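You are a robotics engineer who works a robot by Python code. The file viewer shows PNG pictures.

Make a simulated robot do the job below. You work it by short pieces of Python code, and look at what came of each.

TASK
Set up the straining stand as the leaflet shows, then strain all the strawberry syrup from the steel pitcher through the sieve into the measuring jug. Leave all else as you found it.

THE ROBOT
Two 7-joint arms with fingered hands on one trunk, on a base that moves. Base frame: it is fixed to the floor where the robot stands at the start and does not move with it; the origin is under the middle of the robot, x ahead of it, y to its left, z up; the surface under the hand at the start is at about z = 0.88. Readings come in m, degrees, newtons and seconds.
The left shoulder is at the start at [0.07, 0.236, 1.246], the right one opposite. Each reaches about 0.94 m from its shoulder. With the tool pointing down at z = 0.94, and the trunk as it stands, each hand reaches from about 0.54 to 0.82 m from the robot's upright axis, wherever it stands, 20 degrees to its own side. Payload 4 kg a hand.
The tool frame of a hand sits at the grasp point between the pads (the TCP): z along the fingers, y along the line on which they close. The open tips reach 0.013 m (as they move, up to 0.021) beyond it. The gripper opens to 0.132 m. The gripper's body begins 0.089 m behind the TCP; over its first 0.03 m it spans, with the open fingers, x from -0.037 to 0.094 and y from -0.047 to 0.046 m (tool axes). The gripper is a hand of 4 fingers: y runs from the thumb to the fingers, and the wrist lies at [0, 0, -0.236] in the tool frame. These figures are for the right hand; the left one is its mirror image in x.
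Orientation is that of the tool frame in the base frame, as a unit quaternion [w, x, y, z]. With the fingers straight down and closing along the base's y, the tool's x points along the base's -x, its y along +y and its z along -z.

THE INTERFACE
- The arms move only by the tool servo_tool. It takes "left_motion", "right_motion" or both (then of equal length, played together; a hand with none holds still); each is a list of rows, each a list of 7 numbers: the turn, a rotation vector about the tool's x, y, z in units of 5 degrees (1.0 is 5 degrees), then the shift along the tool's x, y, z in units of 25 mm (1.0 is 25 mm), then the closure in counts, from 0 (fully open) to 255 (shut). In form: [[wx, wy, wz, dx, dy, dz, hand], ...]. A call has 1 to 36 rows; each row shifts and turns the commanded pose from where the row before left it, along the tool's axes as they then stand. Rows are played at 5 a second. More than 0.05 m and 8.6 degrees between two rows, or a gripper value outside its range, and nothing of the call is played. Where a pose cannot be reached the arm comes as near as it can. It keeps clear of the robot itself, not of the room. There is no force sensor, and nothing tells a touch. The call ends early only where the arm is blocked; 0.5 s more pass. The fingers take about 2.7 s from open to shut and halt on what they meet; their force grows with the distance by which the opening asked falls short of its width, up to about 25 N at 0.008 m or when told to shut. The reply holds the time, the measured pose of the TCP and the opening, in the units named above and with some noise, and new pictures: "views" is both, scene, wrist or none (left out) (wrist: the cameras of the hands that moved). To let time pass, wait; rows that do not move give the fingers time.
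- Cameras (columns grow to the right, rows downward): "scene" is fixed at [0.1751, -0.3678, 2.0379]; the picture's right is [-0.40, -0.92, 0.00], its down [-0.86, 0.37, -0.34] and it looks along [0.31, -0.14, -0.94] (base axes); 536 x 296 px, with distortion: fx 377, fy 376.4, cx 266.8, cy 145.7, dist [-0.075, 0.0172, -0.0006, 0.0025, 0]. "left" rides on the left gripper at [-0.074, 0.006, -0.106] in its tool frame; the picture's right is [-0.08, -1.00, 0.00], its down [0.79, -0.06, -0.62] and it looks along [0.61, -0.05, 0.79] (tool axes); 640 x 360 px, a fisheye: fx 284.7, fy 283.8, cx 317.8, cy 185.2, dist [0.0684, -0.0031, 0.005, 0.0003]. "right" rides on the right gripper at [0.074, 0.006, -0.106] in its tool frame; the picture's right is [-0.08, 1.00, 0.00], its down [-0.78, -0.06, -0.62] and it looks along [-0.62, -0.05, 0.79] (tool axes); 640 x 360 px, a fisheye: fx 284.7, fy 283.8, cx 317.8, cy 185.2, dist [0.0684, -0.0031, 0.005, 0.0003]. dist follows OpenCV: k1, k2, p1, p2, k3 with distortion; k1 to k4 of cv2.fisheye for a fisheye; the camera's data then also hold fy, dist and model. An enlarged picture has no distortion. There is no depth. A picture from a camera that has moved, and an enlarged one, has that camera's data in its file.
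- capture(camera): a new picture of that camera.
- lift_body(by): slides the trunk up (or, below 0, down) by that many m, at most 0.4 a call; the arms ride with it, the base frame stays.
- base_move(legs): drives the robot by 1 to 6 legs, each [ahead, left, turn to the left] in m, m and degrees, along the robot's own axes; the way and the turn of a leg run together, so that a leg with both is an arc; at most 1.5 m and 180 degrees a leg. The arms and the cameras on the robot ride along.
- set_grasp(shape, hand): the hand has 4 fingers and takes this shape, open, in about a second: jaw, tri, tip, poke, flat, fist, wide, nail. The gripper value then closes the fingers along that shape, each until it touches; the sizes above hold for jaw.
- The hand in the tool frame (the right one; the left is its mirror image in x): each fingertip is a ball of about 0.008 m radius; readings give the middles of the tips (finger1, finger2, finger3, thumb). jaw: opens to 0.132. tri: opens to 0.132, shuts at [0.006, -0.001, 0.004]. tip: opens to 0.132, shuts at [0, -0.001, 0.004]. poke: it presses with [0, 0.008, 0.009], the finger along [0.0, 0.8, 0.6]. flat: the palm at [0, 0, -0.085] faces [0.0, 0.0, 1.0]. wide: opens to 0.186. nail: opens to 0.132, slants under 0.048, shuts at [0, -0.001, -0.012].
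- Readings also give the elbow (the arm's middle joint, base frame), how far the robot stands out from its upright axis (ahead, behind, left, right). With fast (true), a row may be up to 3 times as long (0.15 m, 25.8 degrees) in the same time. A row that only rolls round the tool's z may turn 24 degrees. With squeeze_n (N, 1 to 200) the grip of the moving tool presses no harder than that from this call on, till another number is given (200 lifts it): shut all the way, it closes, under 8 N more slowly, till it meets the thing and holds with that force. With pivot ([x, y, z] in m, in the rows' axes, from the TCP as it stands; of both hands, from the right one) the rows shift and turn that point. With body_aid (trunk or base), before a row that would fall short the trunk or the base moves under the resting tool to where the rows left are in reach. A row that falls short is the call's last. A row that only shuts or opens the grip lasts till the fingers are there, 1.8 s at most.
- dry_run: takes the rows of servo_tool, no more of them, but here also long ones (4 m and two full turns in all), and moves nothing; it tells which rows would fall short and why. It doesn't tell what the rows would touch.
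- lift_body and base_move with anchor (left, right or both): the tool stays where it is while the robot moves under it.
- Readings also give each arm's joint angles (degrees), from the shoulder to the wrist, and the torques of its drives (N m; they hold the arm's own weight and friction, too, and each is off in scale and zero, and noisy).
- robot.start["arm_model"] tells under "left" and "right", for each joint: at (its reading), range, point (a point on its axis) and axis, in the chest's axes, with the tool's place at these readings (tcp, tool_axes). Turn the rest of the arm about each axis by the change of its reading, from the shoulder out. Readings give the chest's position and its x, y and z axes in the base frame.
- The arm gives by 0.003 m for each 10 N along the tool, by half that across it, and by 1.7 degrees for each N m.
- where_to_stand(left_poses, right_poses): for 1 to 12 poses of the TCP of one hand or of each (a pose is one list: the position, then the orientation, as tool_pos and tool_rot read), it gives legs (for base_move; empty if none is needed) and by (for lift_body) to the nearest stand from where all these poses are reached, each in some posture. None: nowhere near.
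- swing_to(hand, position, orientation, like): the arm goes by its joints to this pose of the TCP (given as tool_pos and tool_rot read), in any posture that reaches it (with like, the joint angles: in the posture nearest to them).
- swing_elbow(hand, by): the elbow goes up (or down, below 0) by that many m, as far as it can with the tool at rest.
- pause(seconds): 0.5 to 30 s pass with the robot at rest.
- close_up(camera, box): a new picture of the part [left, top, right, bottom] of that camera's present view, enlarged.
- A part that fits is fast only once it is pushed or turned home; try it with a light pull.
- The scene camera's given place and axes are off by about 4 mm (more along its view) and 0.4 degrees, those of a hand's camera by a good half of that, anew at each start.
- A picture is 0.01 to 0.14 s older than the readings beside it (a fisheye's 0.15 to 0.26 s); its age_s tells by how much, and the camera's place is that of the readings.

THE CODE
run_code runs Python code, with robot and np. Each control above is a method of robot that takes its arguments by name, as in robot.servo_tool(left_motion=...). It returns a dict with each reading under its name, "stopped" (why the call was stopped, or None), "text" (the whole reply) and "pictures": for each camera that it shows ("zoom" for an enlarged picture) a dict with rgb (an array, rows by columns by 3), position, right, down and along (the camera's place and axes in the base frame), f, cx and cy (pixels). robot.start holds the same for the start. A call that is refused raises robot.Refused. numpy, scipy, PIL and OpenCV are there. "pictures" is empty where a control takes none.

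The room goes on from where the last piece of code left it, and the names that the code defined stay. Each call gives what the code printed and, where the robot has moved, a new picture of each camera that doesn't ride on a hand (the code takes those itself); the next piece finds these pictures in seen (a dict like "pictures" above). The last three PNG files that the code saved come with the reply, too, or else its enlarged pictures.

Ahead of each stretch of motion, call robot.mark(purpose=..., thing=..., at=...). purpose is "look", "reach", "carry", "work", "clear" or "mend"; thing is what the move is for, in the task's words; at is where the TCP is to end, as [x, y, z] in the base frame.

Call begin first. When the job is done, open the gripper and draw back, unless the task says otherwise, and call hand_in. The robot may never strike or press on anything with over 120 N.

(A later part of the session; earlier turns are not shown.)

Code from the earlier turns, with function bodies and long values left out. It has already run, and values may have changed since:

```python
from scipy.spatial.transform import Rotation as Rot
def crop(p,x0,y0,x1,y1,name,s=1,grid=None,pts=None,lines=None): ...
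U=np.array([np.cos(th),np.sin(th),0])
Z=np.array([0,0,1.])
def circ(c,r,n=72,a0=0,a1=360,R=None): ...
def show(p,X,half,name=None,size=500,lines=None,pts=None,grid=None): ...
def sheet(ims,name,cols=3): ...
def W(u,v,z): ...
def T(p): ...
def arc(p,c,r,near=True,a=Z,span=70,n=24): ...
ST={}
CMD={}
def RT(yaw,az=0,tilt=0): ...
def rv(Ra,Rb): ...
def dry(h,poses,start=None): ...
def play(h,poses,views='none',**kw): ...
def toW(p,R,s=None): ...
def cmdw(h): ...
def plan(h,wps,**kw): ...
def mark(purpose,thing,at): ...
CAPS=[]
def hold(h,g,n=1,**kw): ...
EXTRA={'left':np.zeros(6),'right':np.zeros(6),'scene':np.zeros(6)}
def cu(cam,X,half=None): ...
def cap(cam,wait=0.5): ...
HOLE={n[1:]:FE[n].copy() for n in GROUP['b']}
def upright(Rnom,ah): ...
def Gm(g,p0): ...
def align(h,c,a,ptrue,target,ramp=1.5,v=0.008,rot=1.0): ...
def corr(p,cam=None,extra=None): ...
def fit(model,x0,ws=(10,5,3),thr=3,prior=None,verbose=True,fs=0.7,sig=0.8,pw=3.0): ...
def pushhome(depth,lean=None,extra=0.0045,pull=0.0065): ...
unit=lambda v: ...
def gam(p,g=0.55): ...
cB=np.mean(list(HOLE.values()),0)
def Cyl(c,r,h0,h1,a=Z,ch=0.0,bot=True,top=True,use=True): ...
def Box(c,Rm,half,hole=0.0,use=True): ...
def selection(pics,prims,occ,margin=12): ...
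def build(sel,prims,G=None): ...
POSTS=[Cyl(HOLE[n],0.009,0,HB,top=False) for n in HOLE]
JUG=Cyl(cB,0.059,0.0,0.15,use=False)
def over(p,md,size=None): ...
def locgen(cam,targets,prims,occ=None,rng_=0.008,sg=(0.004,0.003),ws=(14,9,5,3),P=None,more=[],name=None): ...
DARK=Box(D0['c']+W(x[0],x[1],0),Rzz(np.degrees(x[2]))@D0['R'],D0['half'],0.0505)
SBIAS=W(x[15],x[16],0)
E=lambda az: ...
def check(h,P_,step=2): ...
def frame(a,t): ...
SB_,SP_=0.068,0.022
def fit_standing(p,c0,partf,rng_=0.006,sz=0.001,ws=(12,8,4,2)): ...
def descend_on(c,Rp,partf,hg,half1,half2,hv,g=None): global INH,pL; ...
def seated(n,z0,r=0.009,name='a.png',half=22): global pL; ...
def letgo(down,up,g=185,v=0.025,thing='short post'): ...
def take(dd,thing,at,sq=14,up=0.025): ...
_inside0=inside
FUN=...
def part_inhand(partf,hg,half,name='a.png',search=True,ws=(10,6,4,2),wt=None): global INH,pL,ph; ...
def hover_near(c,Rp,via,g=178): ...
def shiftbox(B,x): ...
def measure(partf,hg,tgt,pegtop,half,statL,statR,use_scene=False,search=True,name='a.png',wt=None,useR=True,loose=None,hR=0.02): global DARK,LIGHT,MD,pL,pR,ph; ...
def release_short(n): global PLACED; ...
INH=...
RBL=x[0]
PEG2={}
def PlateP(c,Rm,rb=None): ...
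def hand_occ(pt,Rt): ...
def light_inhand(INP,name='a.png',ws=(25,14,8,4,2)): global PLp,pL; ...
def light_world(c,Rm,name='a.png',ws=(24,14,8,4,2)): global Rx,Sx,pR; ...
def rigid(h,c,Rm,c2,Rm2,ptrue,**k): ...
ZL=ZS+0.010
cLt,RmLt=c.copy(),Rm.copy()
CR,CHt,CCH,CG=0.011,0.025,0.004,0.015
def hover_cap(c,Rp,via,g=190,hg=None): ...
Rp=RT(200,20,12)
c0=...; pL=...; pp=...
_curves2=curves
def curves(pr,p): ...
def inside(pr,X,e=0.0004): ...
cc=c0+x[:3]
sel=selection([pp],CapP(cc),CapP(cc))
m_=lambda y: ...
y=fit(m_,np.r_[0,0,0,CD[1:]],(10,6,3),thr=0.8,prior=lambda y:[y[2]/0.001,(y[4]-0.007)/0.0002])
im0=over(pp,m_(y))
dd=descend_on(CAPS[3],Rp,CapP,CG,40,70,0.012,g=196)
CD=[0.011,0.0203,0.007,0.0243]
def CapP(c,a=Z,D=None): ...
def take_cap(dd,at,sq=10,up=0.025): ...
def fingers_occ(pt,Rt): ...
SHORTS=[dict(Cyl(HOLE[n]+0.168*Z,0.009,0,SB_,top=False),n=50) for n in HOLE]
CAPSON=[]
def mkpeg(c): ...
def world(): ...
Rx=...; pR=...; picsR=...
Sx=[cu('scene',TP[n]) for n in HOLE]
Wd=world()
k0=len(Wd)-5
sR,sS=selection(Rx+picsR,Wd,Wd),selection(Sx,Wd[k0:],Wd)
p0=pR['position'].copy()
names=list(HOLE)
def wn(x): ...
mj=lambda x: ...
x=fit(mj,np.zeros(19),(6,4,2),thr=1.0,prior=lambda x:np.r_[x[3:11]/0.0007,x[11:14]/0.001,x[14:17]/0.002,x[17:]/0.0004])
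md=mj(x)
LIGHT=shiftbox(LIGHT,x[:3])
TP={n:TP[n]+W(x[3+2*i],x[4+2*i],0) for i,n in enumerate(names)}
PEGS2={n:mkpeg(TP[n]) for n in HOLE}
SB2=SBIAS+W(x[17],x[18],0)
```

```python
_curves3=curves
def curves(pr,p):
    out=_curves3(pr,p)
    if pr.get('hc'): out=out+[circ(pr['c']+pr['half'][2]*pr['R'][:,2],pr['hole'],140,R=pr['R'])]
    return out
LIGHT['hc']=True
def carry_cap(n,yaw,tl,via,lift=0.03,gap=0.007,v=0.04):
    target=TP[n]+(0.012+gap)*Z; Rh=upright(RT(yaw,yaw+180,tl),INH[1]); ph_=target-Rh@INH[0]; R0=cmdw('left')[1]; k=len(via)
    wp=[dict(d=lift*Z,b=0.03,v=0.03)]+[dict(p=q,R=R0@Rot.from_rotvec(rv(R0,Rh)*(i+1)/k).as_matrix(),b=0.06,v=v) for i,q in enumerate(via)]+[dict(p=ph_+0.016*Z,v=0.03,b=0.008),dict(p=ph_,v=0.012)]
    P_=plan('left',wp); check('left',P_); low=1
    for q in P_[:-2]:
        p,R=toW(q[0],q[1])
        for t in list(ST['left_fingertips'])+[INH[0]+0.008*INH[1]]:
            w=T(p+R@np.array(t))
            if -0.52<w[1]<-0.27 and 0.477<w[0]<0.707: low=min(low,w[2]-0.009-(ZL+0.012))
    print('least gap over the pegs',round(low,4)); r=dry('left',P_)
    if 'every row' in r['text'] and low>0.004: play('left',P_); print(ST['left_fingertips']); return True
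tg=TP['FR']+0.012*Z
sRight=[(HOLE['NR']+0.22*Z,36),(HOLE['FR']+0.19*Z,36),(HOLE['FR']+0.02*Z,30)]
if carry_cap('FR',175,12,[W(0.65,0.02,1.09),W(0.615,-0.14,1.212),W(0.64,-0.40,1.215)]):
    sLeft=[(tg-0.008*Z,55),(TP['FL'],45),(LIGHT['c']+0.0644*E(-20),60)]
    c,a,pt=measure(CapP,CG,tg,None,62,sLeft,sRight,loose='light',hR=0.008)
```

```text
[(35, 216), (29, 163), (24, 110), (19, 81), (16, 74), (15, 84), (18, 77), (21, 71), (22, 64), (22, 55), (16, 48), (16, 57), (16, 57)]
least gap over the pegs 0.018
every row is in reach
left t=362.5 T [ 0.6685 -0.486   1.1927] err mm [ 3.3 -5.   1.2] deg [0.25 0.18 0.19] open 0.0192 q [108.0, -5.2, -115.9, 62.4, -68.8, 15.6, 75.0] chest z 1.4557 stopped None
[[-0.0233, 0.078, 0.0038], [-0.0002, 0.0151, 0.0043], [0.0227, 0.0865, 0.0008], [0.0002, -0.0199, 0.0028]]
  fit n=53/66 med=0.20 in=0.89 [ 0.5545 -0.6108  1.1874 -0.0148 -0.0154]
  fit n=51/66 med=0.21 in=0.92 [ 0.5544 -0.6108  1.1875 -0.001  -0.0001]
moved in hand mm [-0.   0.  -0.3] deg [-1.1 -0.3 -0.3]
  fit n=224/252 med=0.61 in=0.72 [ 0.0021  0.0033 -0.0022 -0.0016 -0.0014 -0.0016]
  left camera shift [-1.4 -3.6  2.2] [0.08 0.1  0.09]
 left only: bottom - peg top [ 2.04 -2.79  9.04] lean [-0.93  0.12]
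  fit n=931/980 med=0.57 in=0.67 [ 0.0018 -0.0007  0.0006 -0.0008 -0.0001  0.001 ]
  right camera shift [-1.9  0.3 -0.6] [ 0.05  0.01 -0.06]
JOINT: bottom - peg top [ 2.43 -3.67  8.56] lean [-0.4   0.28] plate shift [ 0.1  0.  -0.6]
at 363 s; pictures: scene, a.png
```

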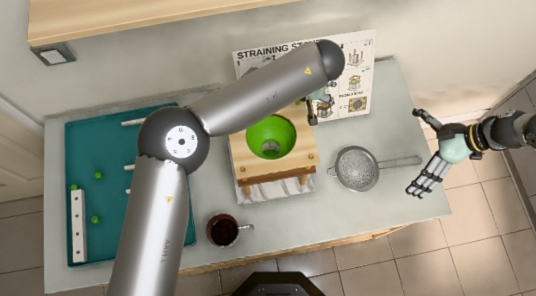

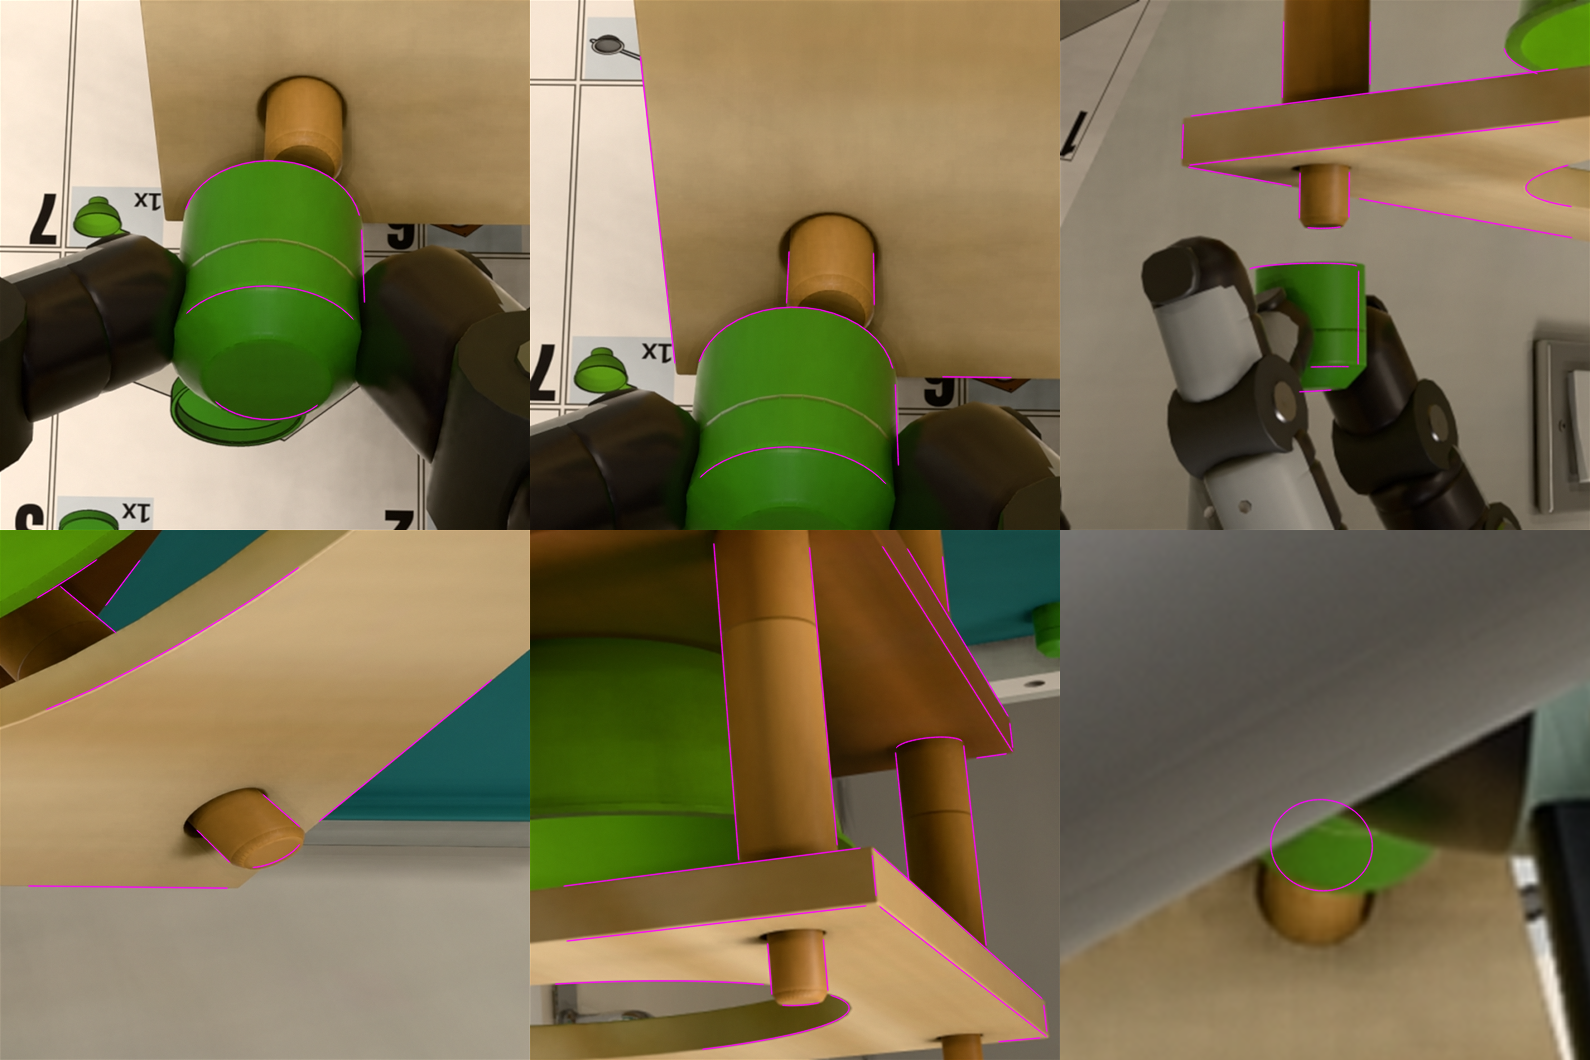

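```python
import inspect
tg=TP['FR']+0.012*Z
print(T(c-tg)*1000, T(pt))
mark('carry','cap',pt+(tg-c)-0.012*Z)
c_=c-0.0004*U
play('left',plan('left',[align('left',c_,a,pt,tg+0.002*Z)]))
c,a,pt=measure(CapP,CG,tg,None,62,sLeft,sRight,loose='light',hR=0.008,search=False)
```

```text
[ 2.4259 -3.6742  8.5554] [ 0.6666 -0.4845  1.1939]
left t=363.8 T [ 0.6651 -0.4822  1.1853] err mm [ 1.8 -4.8  0.3] deg [-0.02 -0.34  0.19] open 0.0191 q [107.6, -4.1, -115.7, 64.2, -68.5, 14.4, 75.6] chest z 1.4553 stopped None
  fit n=51/60 med=0.17 in=1.00 [ 0.5532 -0.6055  1.1811 -0.0097 -0.0302]
  fit n=51/60 med=0.15 in=1.00 [ 0.5533 -0.6055  1.1811  0.     -0.0002]
moved in hand mm [0.  0.5 0. ] deg [-0.   1.8  0. ]
  fit n=186/216 med=0.45 in=0.72 [ 0.0023  0.004   0.0002 -0.0013  0.0005  0.001 ]
  left camera shift [-1.4 -4.4 -0.2] [ 0.08 -0.01 -0.06]
 left only: bottom - peg top [-0.06  1.49  0.37] lean [-1.15 -1.64]
  fit n=946/998 med=0.58 in=0.68 [ 0.0021 -0.0019  0.0008 -0.0006 -0.0002  0.0004]
  right camera shift [-2.5  1.4 -0.8] [ 0.03  0.02 -0.03]
JOINT: bottom - peg top [-0.67  1.16  0.97] lean [-1.25 -1.6 ] plate shift [ 0.15  0.17 -0.31]
at 364 s; pictures: scene, a.png
```

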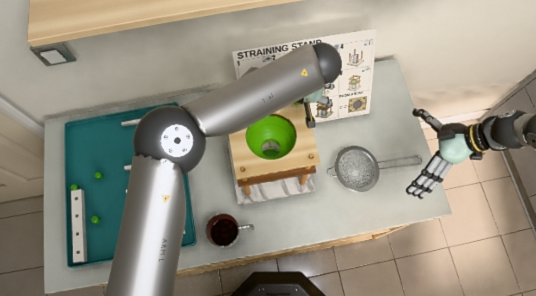

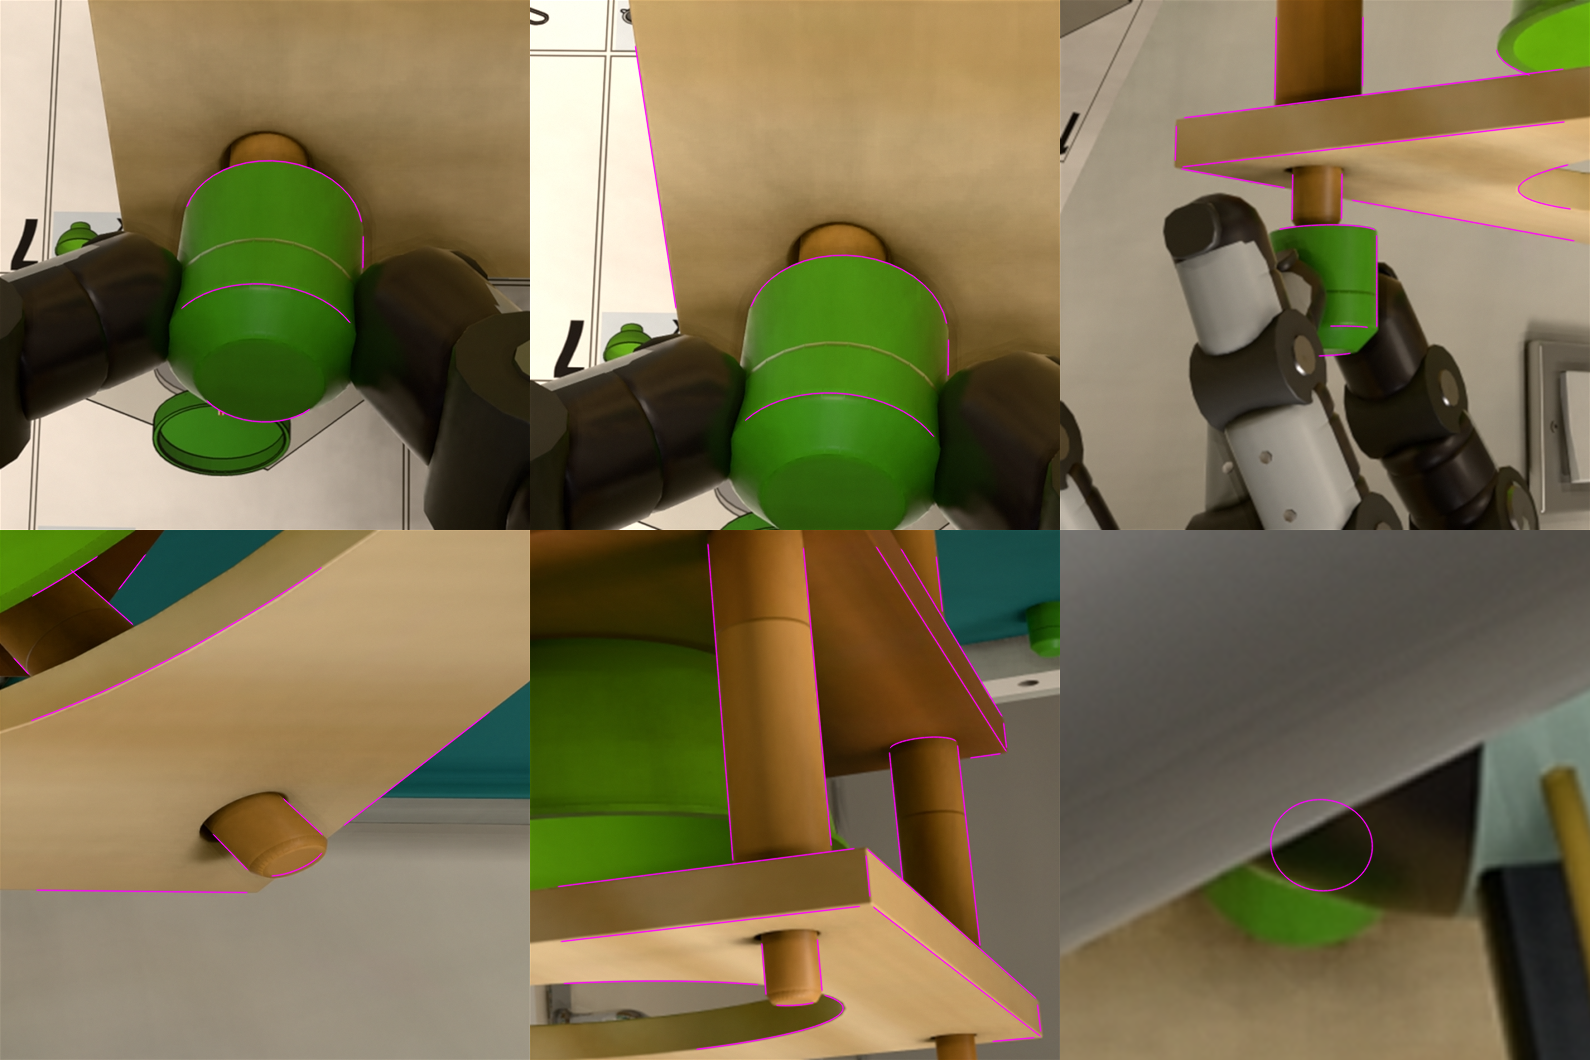

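```python
tq=np.array(ST['left_joint torques'])
w1=align('left',c,a,pt,tg+0.0008*Z,rot=0.7); w1['b']=0.001
play('left',plan('left',[w1,dict(d=-0.005*Z,v=0.005)]))
print((np.array(ST['left_joint torques'])-tq).round(1))
INH=(INH[0],INH[1])
c,a,pt=measure(CapP,CG,tg,None,62,sLeft,sRight,loose='light',hR=0.004,search=False)
```

```text
left t=364.7 T [ 0.6663 -0.482   1.1799] err mm [ 2.1 -3.9  0.1] deg [0.33 0.02 0.23] open 0.0191 q [106.7, -4.0, -115.7, 63.0, -67.9, 15.4, 74.8] chest z 1.4553 stopped None
[-0.  -0.5 -0.5 -0.4 -0.2  0.2  0. ]
  fit n=48/60 med=0.19 in=1.00 [ 0.5524 -0.6082  1.176  -0.0058  0.0038]
  fit n=49/60 med=0.18 in=0.98 [ 0.5524 -0.6082  1.176  -0.0003  0.0002]
moved in hand mm [-0.1  0.1 -0.3] deg [-0.4 -0.1 -0.1]
  fit n=168/210 med=0.56 in=0.68 [ 0.0011  0.0014 -0.0003  0.0002 -0.0008  0.0043]
  left camera shift [-0.8 -1.6  0.3] [-0.02  0.04 -0.25]
 left only: bottom - peg top [-0.08  0.83 -4.3 ] lean [-0.39 -0.71]
  fit n=926/991 med=0.54 in=0.69 [ 0.0023 -0.0024  0.0008 -0.0003  0.0003  0.0017]
  right camera shift [-2.7  1.9 -0.8] [ 0.02 -0.01 -0.1 ]
JOINT: bottom - peg top [ 0.05  0.95 -4.37] lean [-0.36 -0.69] plate shift [0.14 0.1  0.54]
at 365 s; pictures: scene, a.png
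```

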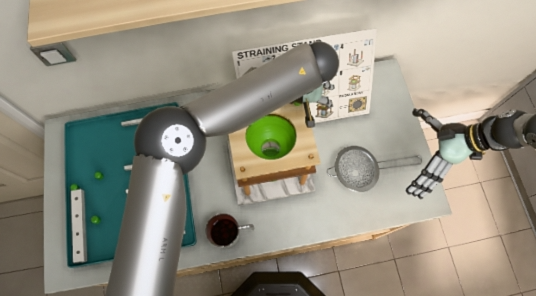

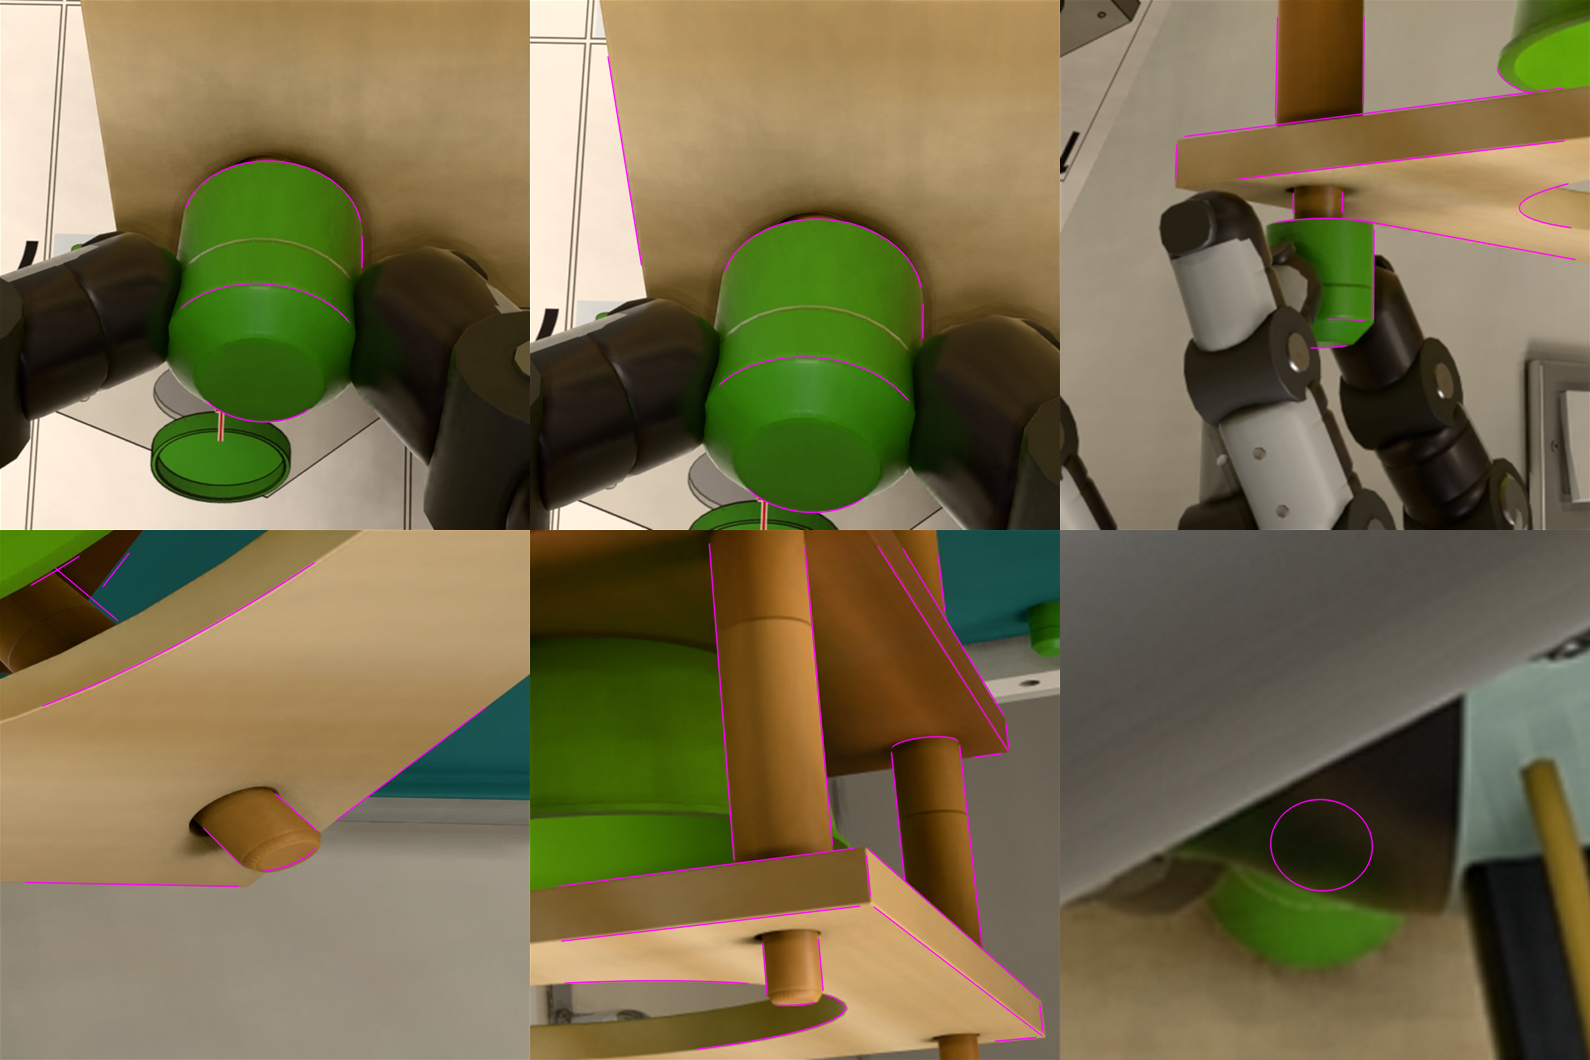

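```python
mark('work','cap',cmdw('left')[0]-0.011*Z)
pushhome(0.0077,extra=0.0038,pull=0)
seated('FR',0.246+0.0,r=0.011)
print(HOLE['FR'][2], ZL-HOLE['FR'][2])
```

```text
left t=366.0 T [ 0.6651 -0.4828  1.1713] err mm [ 0.9 -4.6  3. ] deg [ 0.23 -0.23  0.21] open 0.019 q [105.7, -4.1, -115.8, 63.0, -67.4, 14.4, 74.9] chest z 1.4547 stopped None
 push torque [-6.2 -0.8 -1.5  1.3 -0.1  0.6 -0. ] [[-0.0233, 0.078, 0.0038], [0.0003, 0.0146, 0.0051], [0.0227, 0.0865, 0.0008], [0.0004, -0.0183, 0.0019]]
  fit n=851/996 med=0.95 in=0.52 [-0.0003 -0.0013  0.001  -0.0016 -0.0015 -0.0036]
  right camera shift [-0.   1.3 -1. ] [0.07 0.1  0.21]
0.9074638312771521 0.24603142466586037
at 366 s; pictures: scene, a.png
```

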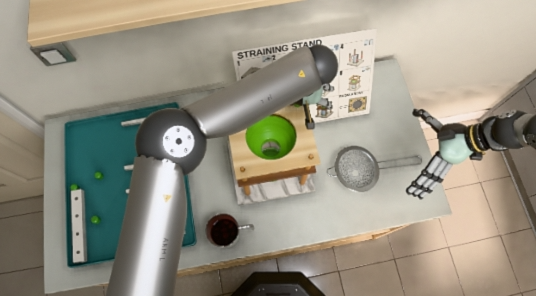

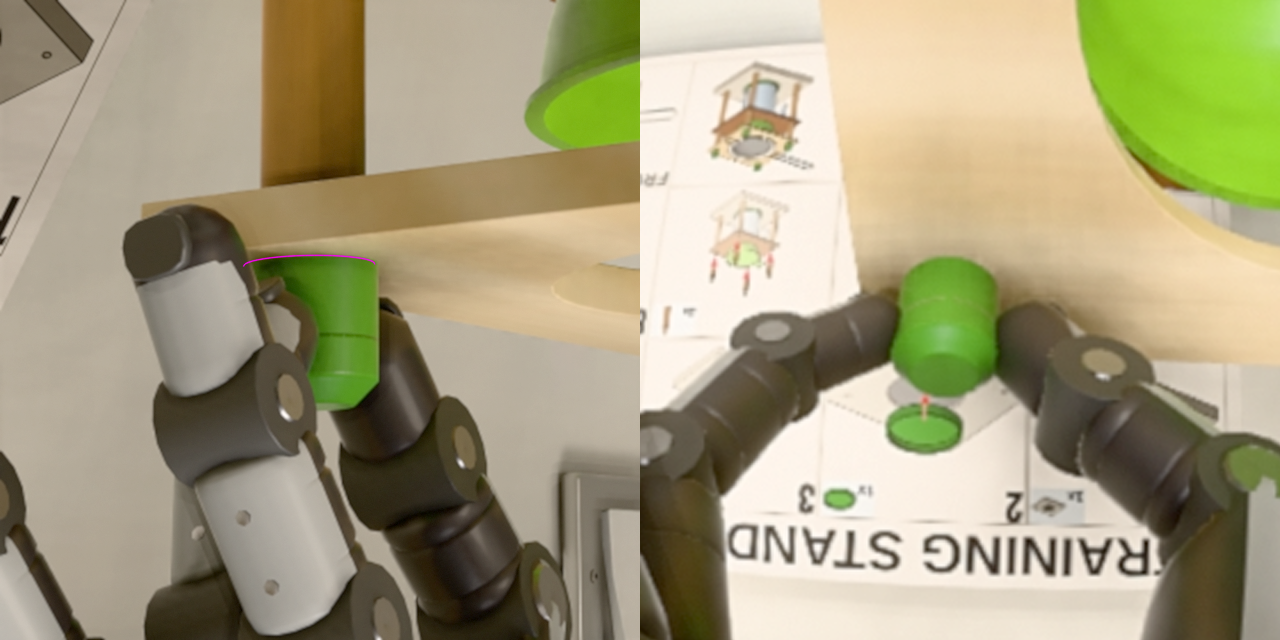

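```python
letgo(-0.0,0.035,g=190,thing='cap')
CAPSON+=CapP(TP['FR'],Z); PEGS2['FR']['use']=False
seated('FR',0.246,r=0.011,half=35)
print([T(q).round(4) for q in CAPS])
Rp=RT(210,30,12)
P_,gp=hover_cap(CAPS[2],Rp,[dict(p=W(0.63,-0.25,1.225),b=0.06,v=0.07),dict(p=W(0.625,-0.13,1.20),b=0.06,v=0.07),dict(p=W(0.65,0.05,1.06),R=Rp,b=0.06,v=0.07)])
check('left',P_); r=dry('left',P_); print(len(P_))
```

```text
left t=368.1 T [ 0.6631 -0.4823  1.2027] err mm [-1.1 -4.1 -0.6] deg [ 0.35  0.01 -0.01] open 0.0358 q [109.3, -3.9, -115.6, 63.6, -68.8, 17.6, 75.0] chest z 1.4556 stopped None
  fit n=937/1007 med=0.60 in=0.63 [ 0.002  -0.0023 -0.0003  0.0004 -0.0017  0.    ]
  right camera shift [-2.5  1.8  0.3] [-0.04  0.09 -0.  ]
[array([0.5212, 0.1631, 0.8847]), array([0.6337, 0.2255, 0.8847]), array([0.6607, 0.1469, 0.8847]), array([0.6932, 0.1069, 0.8847])]
[(20, 46), (22, 53), (20, 66), (17, 72), (17, 79), (22, 116), (28, 178), (33, 225), (36, 241), (36, 241)]
every row is in reach
17
at 368 s; pictures: scene, a.png
```

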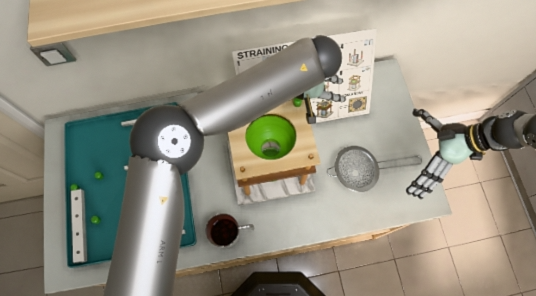

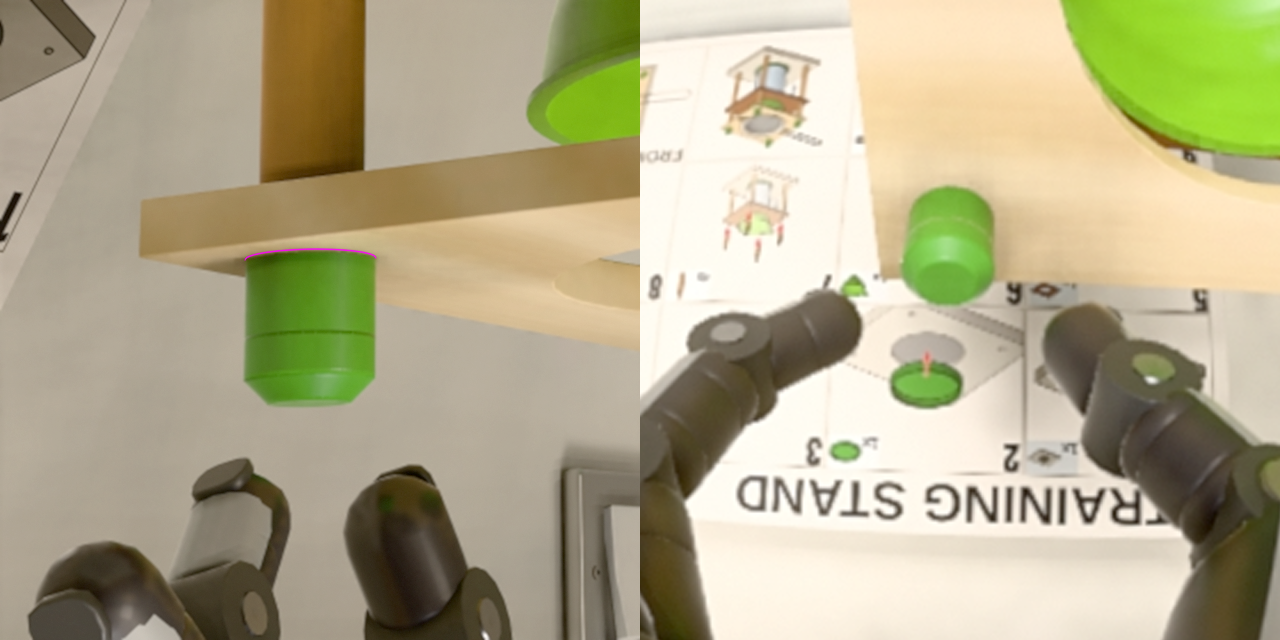

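```python
mark('reach','cap',gp)
play('left',P_)
EXTRA['left']=np.zeros(6); pL=cap('left'); pL['extra']=np.zeros(6)
pp=cu('left',CAPS[2]+0.012*Z,40); pp['extra']=np.zeros(6); corr(pp); c1,m1=fit_standing(pp,CAPS[2],CapP); print('seen',(T(c1-CAPS[2])*1000).round(1))
sheet([crop(gam(pL,0.8),0,0,640,360,None,1),over(pp,m1,360)],'a.png',2)
```

```text
Traceback (most recent call last):
  File "code216", line 2, in <module>
    play('left',P_)
    ~~~~^^^^^^^^^^^
  File "code30", line 48, in play
    ch=poses[i:i+36]; r=upd(robot.servo_tool(**{h+'_motion':torows(h,ch)},views=views,**kw))
                            ~~~~~~~~~~~~~~~~^^^^^^^^^^^^^^^^^^^^^^^^^^^^^^^^^^^^^^^^^^^^^^^
Refused: row 2 steps farther than a row can; nothing moved
at 368 s; pictures: scene
```

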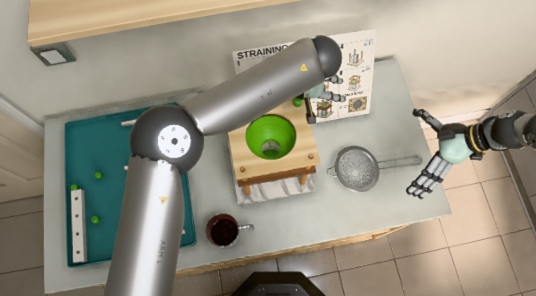

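```python
P_,gp=hover_cap(CAPS[2],Rp,[dict(p=W(0.63,-0.25,1.225),b=0.06,v=0.045),dict(p=W(0.625,-0.13,1.20),b=0.06,v=0.045),dict(p=W(0.65,0.05,1.06),R=Rp,b=0.06,v=0.045)])
check('left',P_); r=dry('left',P_); print(len(P_))
mark('reach','cap',gp)
play('left',P_)
EXTRA['left']=np.zeros(6); pL=cap('left'); pL['extra']=np.zeros(6)
pp=cu('left',CAPS[2]+0.012*Z,40); pp['extra']=np.zeros(6); corr(pp); c1,m1=fit_standing(pp,CAPS[2],CapP); print('seen',(T(c1-CAPS[2])*1000).round(1))
sheet([crop(gam(pL,0.8),0,0,640,360,None,1),over(pp,m1,360)],'a.png',2)
```

```text
[(19, 45), (22, 50), (21, 56), (19, 66), (18, 74), (18, 73), (19, 92), (24, 139), (31, 204), (35, 237), (36, 241)]
every row is in reach
20
left t=373.2 T [0.6588 0.142  0.9317] err mm [ 0.6 -5.5 -0.1] deg [-0.13 -0.15  0.31] open 0.0351 q [83.2, 60.8, -123.7, 69.5, -43.8, 0.0, 54.3] chest z 1.4495 stopped None
  fit n=92/96 med=0.51 in=0.87 [ 0.0019  0.0006 -0.001 ]
seen [ 1.7  1.  -1. ]
at 373 s; pictures: scene, a.png
```

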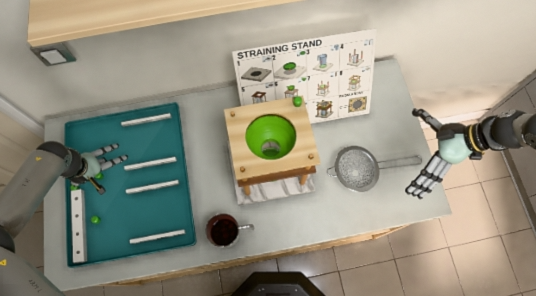

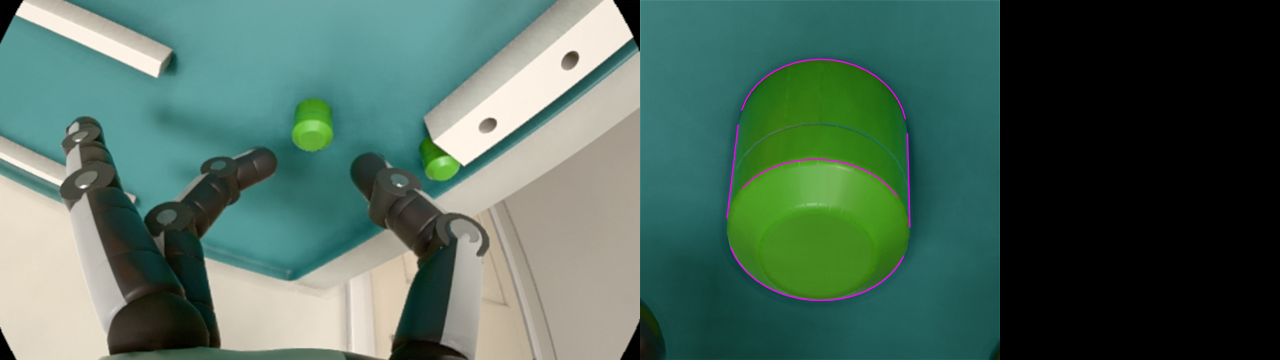

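```python
dd=descend_on(CAPS[2],Rp,CapP,CG,40,70,0.012,g=196)
```

```text
fit n=92/96 med=0.52 in=0.86 [ 0.0019  0.0006 -0.001 ]
seen [ 1.7  1.  -1. ]
 trust [ 1.7  0.7 -1.3] [-0.11 -0.27  0.31]
left t=374.1 T [0.6577 0.1433 0.9042] err mm [-2.2 -5.3  1.4] deg [-0.26  0.06 -0.28] open 0.0293 q [77.6, 57.6, -123.2, 64.2, -39.7, 1.6, 54.0] chest z 1.4561 stopped None
  fit n=80/90 med=0.20 in=0.95 [ 0.0015  0.0022 -0.0025]
off at the bottom [ 1.1  2.4 -2.5]
at 374 s; pictures: scene, a.png
```

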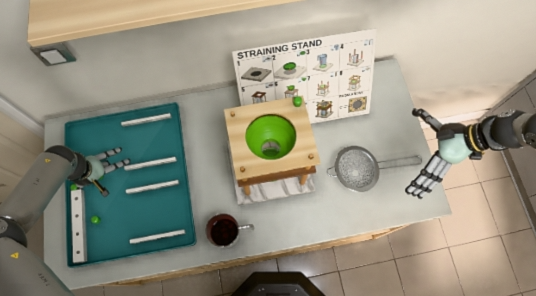

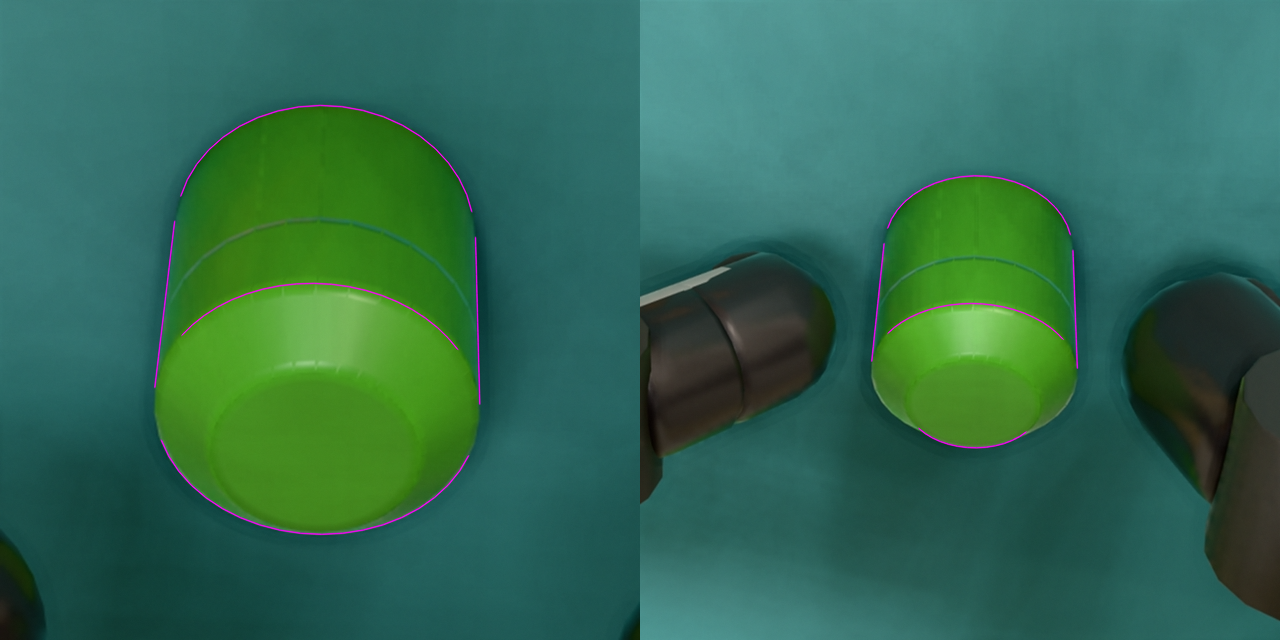

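```python
take_cap(dd,TP['FL']+0.016*Z)
c,a=part_inhand(CapP,CG,62); print(INH, np.degrees(T(a)[:2]))
```

```text
left t=375.2 T [0.6591 0.1458 0.9033] err mm [-1.8 -5.1  3. ] deg [-0.12 -0.01 -0.27] open 0.0177 q [77.3, 57.4, -123.2, 63.4, -39.5, 2.1, 53.7] chest z 1.4561 stopped None
left t=376.1 T [0.6594 0.1457 0.9031] err mm [-1.5 -5.3  2.8] deg [-0.13 -0.01 -0.16] open 0.0176 q [77.3, 57.4, -123.2, 63.4, -39.4, 2.1, 53.8] chest z 1.4561 stopped None
left t=377.4 T [0.6591 0.1467 0.9279] err mm [-1.9 -4.2  2.6] deg [-0.13 -0.01 -0.16] open 0.0177 q [80.6, 59.8, -122.6, 66.9, -42.7, 0.8, 53.1] chest z 1.4561 stopped None
[[-0.0229, 0.0792, 0.0038], [0.0003, 0.0159, 0.0044], [0.0228, 0.0837, 0.0025], [0.0001, -0.0187, 0.003]]
  fit n=59/72 med=0.35 in=0.86 [0.6804 0.0105 0.9236 0.0428 0.1605]
  fit n=55/63 med=0.31 in=0.87 [0.6805 0.0106 0.9236 0.0018 0.0071]
moved in hand mm [ 1.6 -1.8  0. ] deg [1.3 2.2 0.3]
(array([-0.0008, -0.0006,  0.019 ]), array([ 0.2309,  0.0383, -0.9722])) [ 2.208  -1.1345]
at 377 s; pictures: scene, a.png
```

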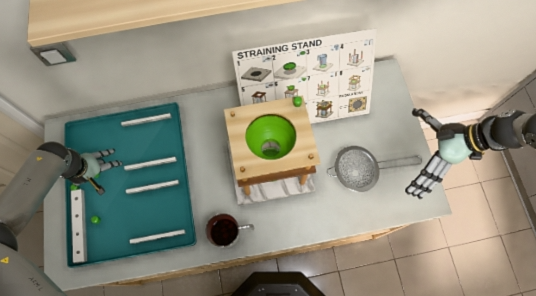

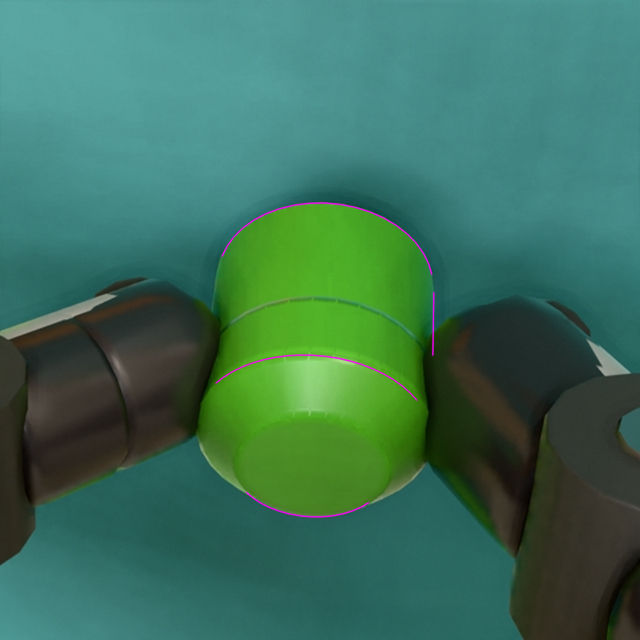

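```python
def tipsat(n,yaw,tl):
    Rh=upright(RT(yaw,yaw+180,tl),INH[1]); ph_=TP[n]-Rh@INH[0]
    for t in ST['left_fingertips']:
        w=ph_+Rh@np.array(t); print('  tip',T(w).round(3),'over plate mm',round((w[2]-0.008-ZL)*1000,1),'r',round(np.linalg.norm((w-LIGHT['c'])[:2]),3))
tipsat('FL',160,12)
ok=carry_cap('FL',160,12,[W(0.655,0.02,1.09),W(0.645,-0.14,1.205)])
tg=TP['FL']+0.012*Z
if ok:
    sLeft=[(tg-0.008*Z,55),(LIGHT['c']+0.0644*E(30),60),(TP['FR']+0.01*Z,45)]
    c,a,pt=measure(CapP,CG,tg,None,62,sLeft,sRight,loose='light',hR=0.008,search=False)
```

```text
tip [ 0.616 -0.377  1.166] over plate mm 4.7 r 0.03
  tip [ 0.66  -0.325  1.169] over plate mm 7.1 r 0.097
  tip [ 0.657 -0.395  1.178] over plate mm 16.7 r 0.064
  tip [ 0.671 -0.292  1.169] over plate mm 7.1 r 0.13
[(35, 238), (30, 186), (26, 130), (21, 86), (20, 64), (20, 56), (21, 55), (21, 49), (22, 44), (24, 44), (24, 44)]
least gap over the pegs 0.0177
every row is in reach
left t=382.4 T [ 0.6629 -0.3135  1.1921] err mm [-0.9 -4.3  0.9] deg [-0.16  0.18 -0.  ] open 0.0177 q [105.8, 28.8, -106.4, 91.5, -71.0, 4.2, 53.8] chest z 1.4566 stopped None
[[-0.0229, 0.0792, 0.0038], [-0.0004, 0.0154, 0.0044], [0.0228, 0.0837, 0.0025], [0.0001, -0.0187, 0.003]]
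  fit n=50/63 med=0.16 in=0.96 [ 0.5863 -0.4431  1.1887 -0.0111  0.0152]
  fit n=50/62 med=0.16 in=0.98 [ 0.5863 -0.4431  1.1887  0.0001  0.0001]
moved in hand mm [ 0.1 -0.4 -0.3] deg [-1.  -0.4 -0.2]
  fit n=157/246 med=0.95 in=0.51 [ 0.002   0.0042  0.0005  0.0003 -0.0003  0.0011]
  left camera shift [-1.1 -4.5 -0.5] [-0.02  0.01 -0.06]
 left only: bottom - peg top [-1.39 -3.45  7.74] lean [-0.68  0.82]
  fit n=928/1001 med=0.60 in=0.63 [ 0.002  -0.0013  0.0003 -0.0004 -0.0017  0.0006]
  right camera shift [-2.2  0.9 -0.3] [-0.    0.1  -0.04]
JOINT: bottom - peg top [-1.74 -3.52  7.63] lean [-0.87  0.84] plate shift [-0.26 -0.11  0.67]
at 382 s; pictures: scene, a.png
```

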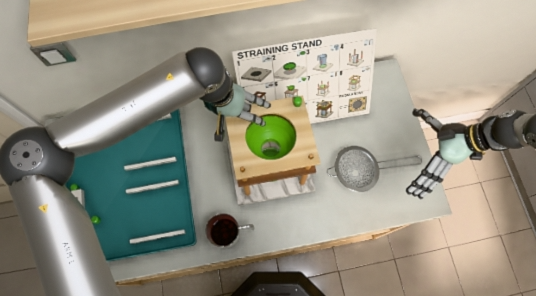

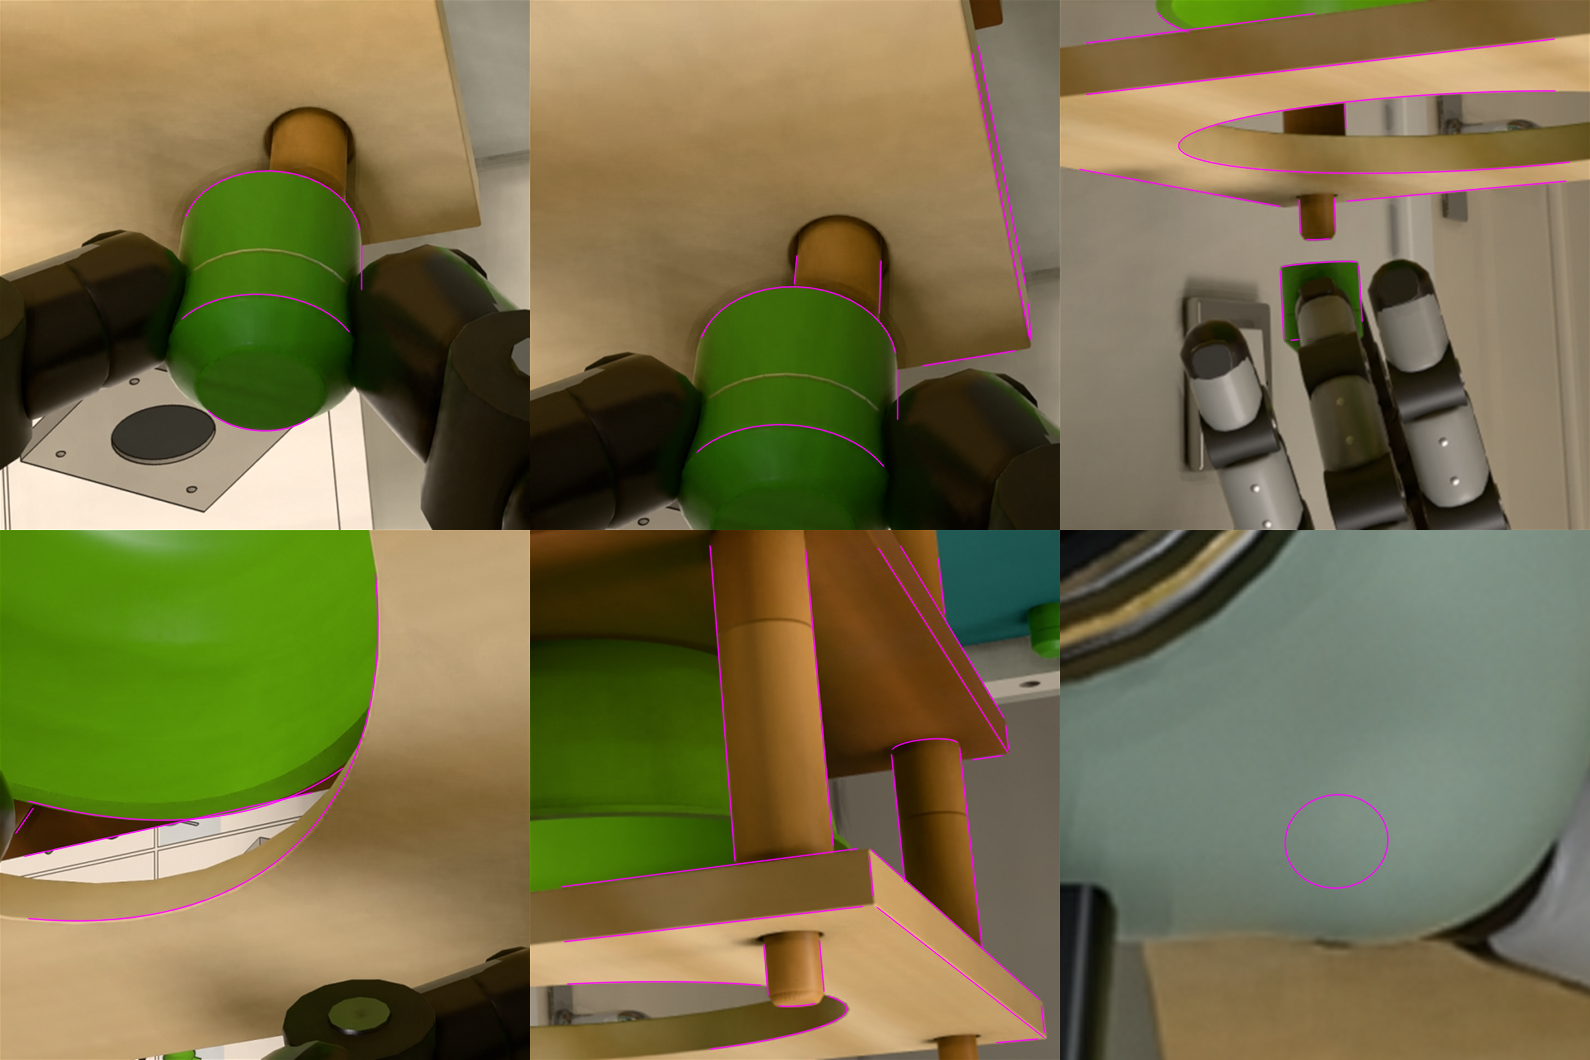

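```python
play('left',plan('left',[align('left',c,a,pt,tg+0.0025*Z)]))
c,a,pt=measure(CapP,CG,tg,None,62,sLeft,sRight,loose='light',hR=0.008,search=False)
```

```text
left t=382.9 T [ 0.6639 -0.3112  1.1857] err mm [-1.9 -5.3 -0.4] deg [0.43 0.15 0.13] open 0.0177 q [105.5, 27.9, -107.0, 89.9, -71.8, 4.9, 53.0] chest z 1.4558 stopped None
  fit n=52/62 med=0.18 in=0.96 [ 0.5879 -0.4416  1.1833 -0.0003  0.0002]
  fit n=52/62 med=0.16 in=0.96 [ 0.5879 -0.4416  1.1833  0.0001  0.0001]
moved in hand mm [-0. -0. -0.] deg [-0. -0. -0.]
  fit n=121/206 med=0.70 in=0.61 [ 0.0008  0.0021 -0.0012  0.0013  0.0017 -0.0007]
  left camera shift [-0.3 -2.2  1.2] [-0.05 -0.11  0.04]
 left only: bottom - peg top [0.71 1.14 4.16] lean [ 0.13 -0.47]
  fit n=941/1000 med=0.63 in=0.62 [ 0.0012 -0.0008 -0.001  -0.0014  0.0014  0.0015]
  right camera shift [-1.4  0.5  1. ] [ 0.09 -0.06 -0.09]
JOINT: bottom - peg top [0.43 1.58 4.17] lean [-0.06 -0.41] plate shift [-0.08  0.35  1.05]
at 383 s; pictures: scene, a.png
```

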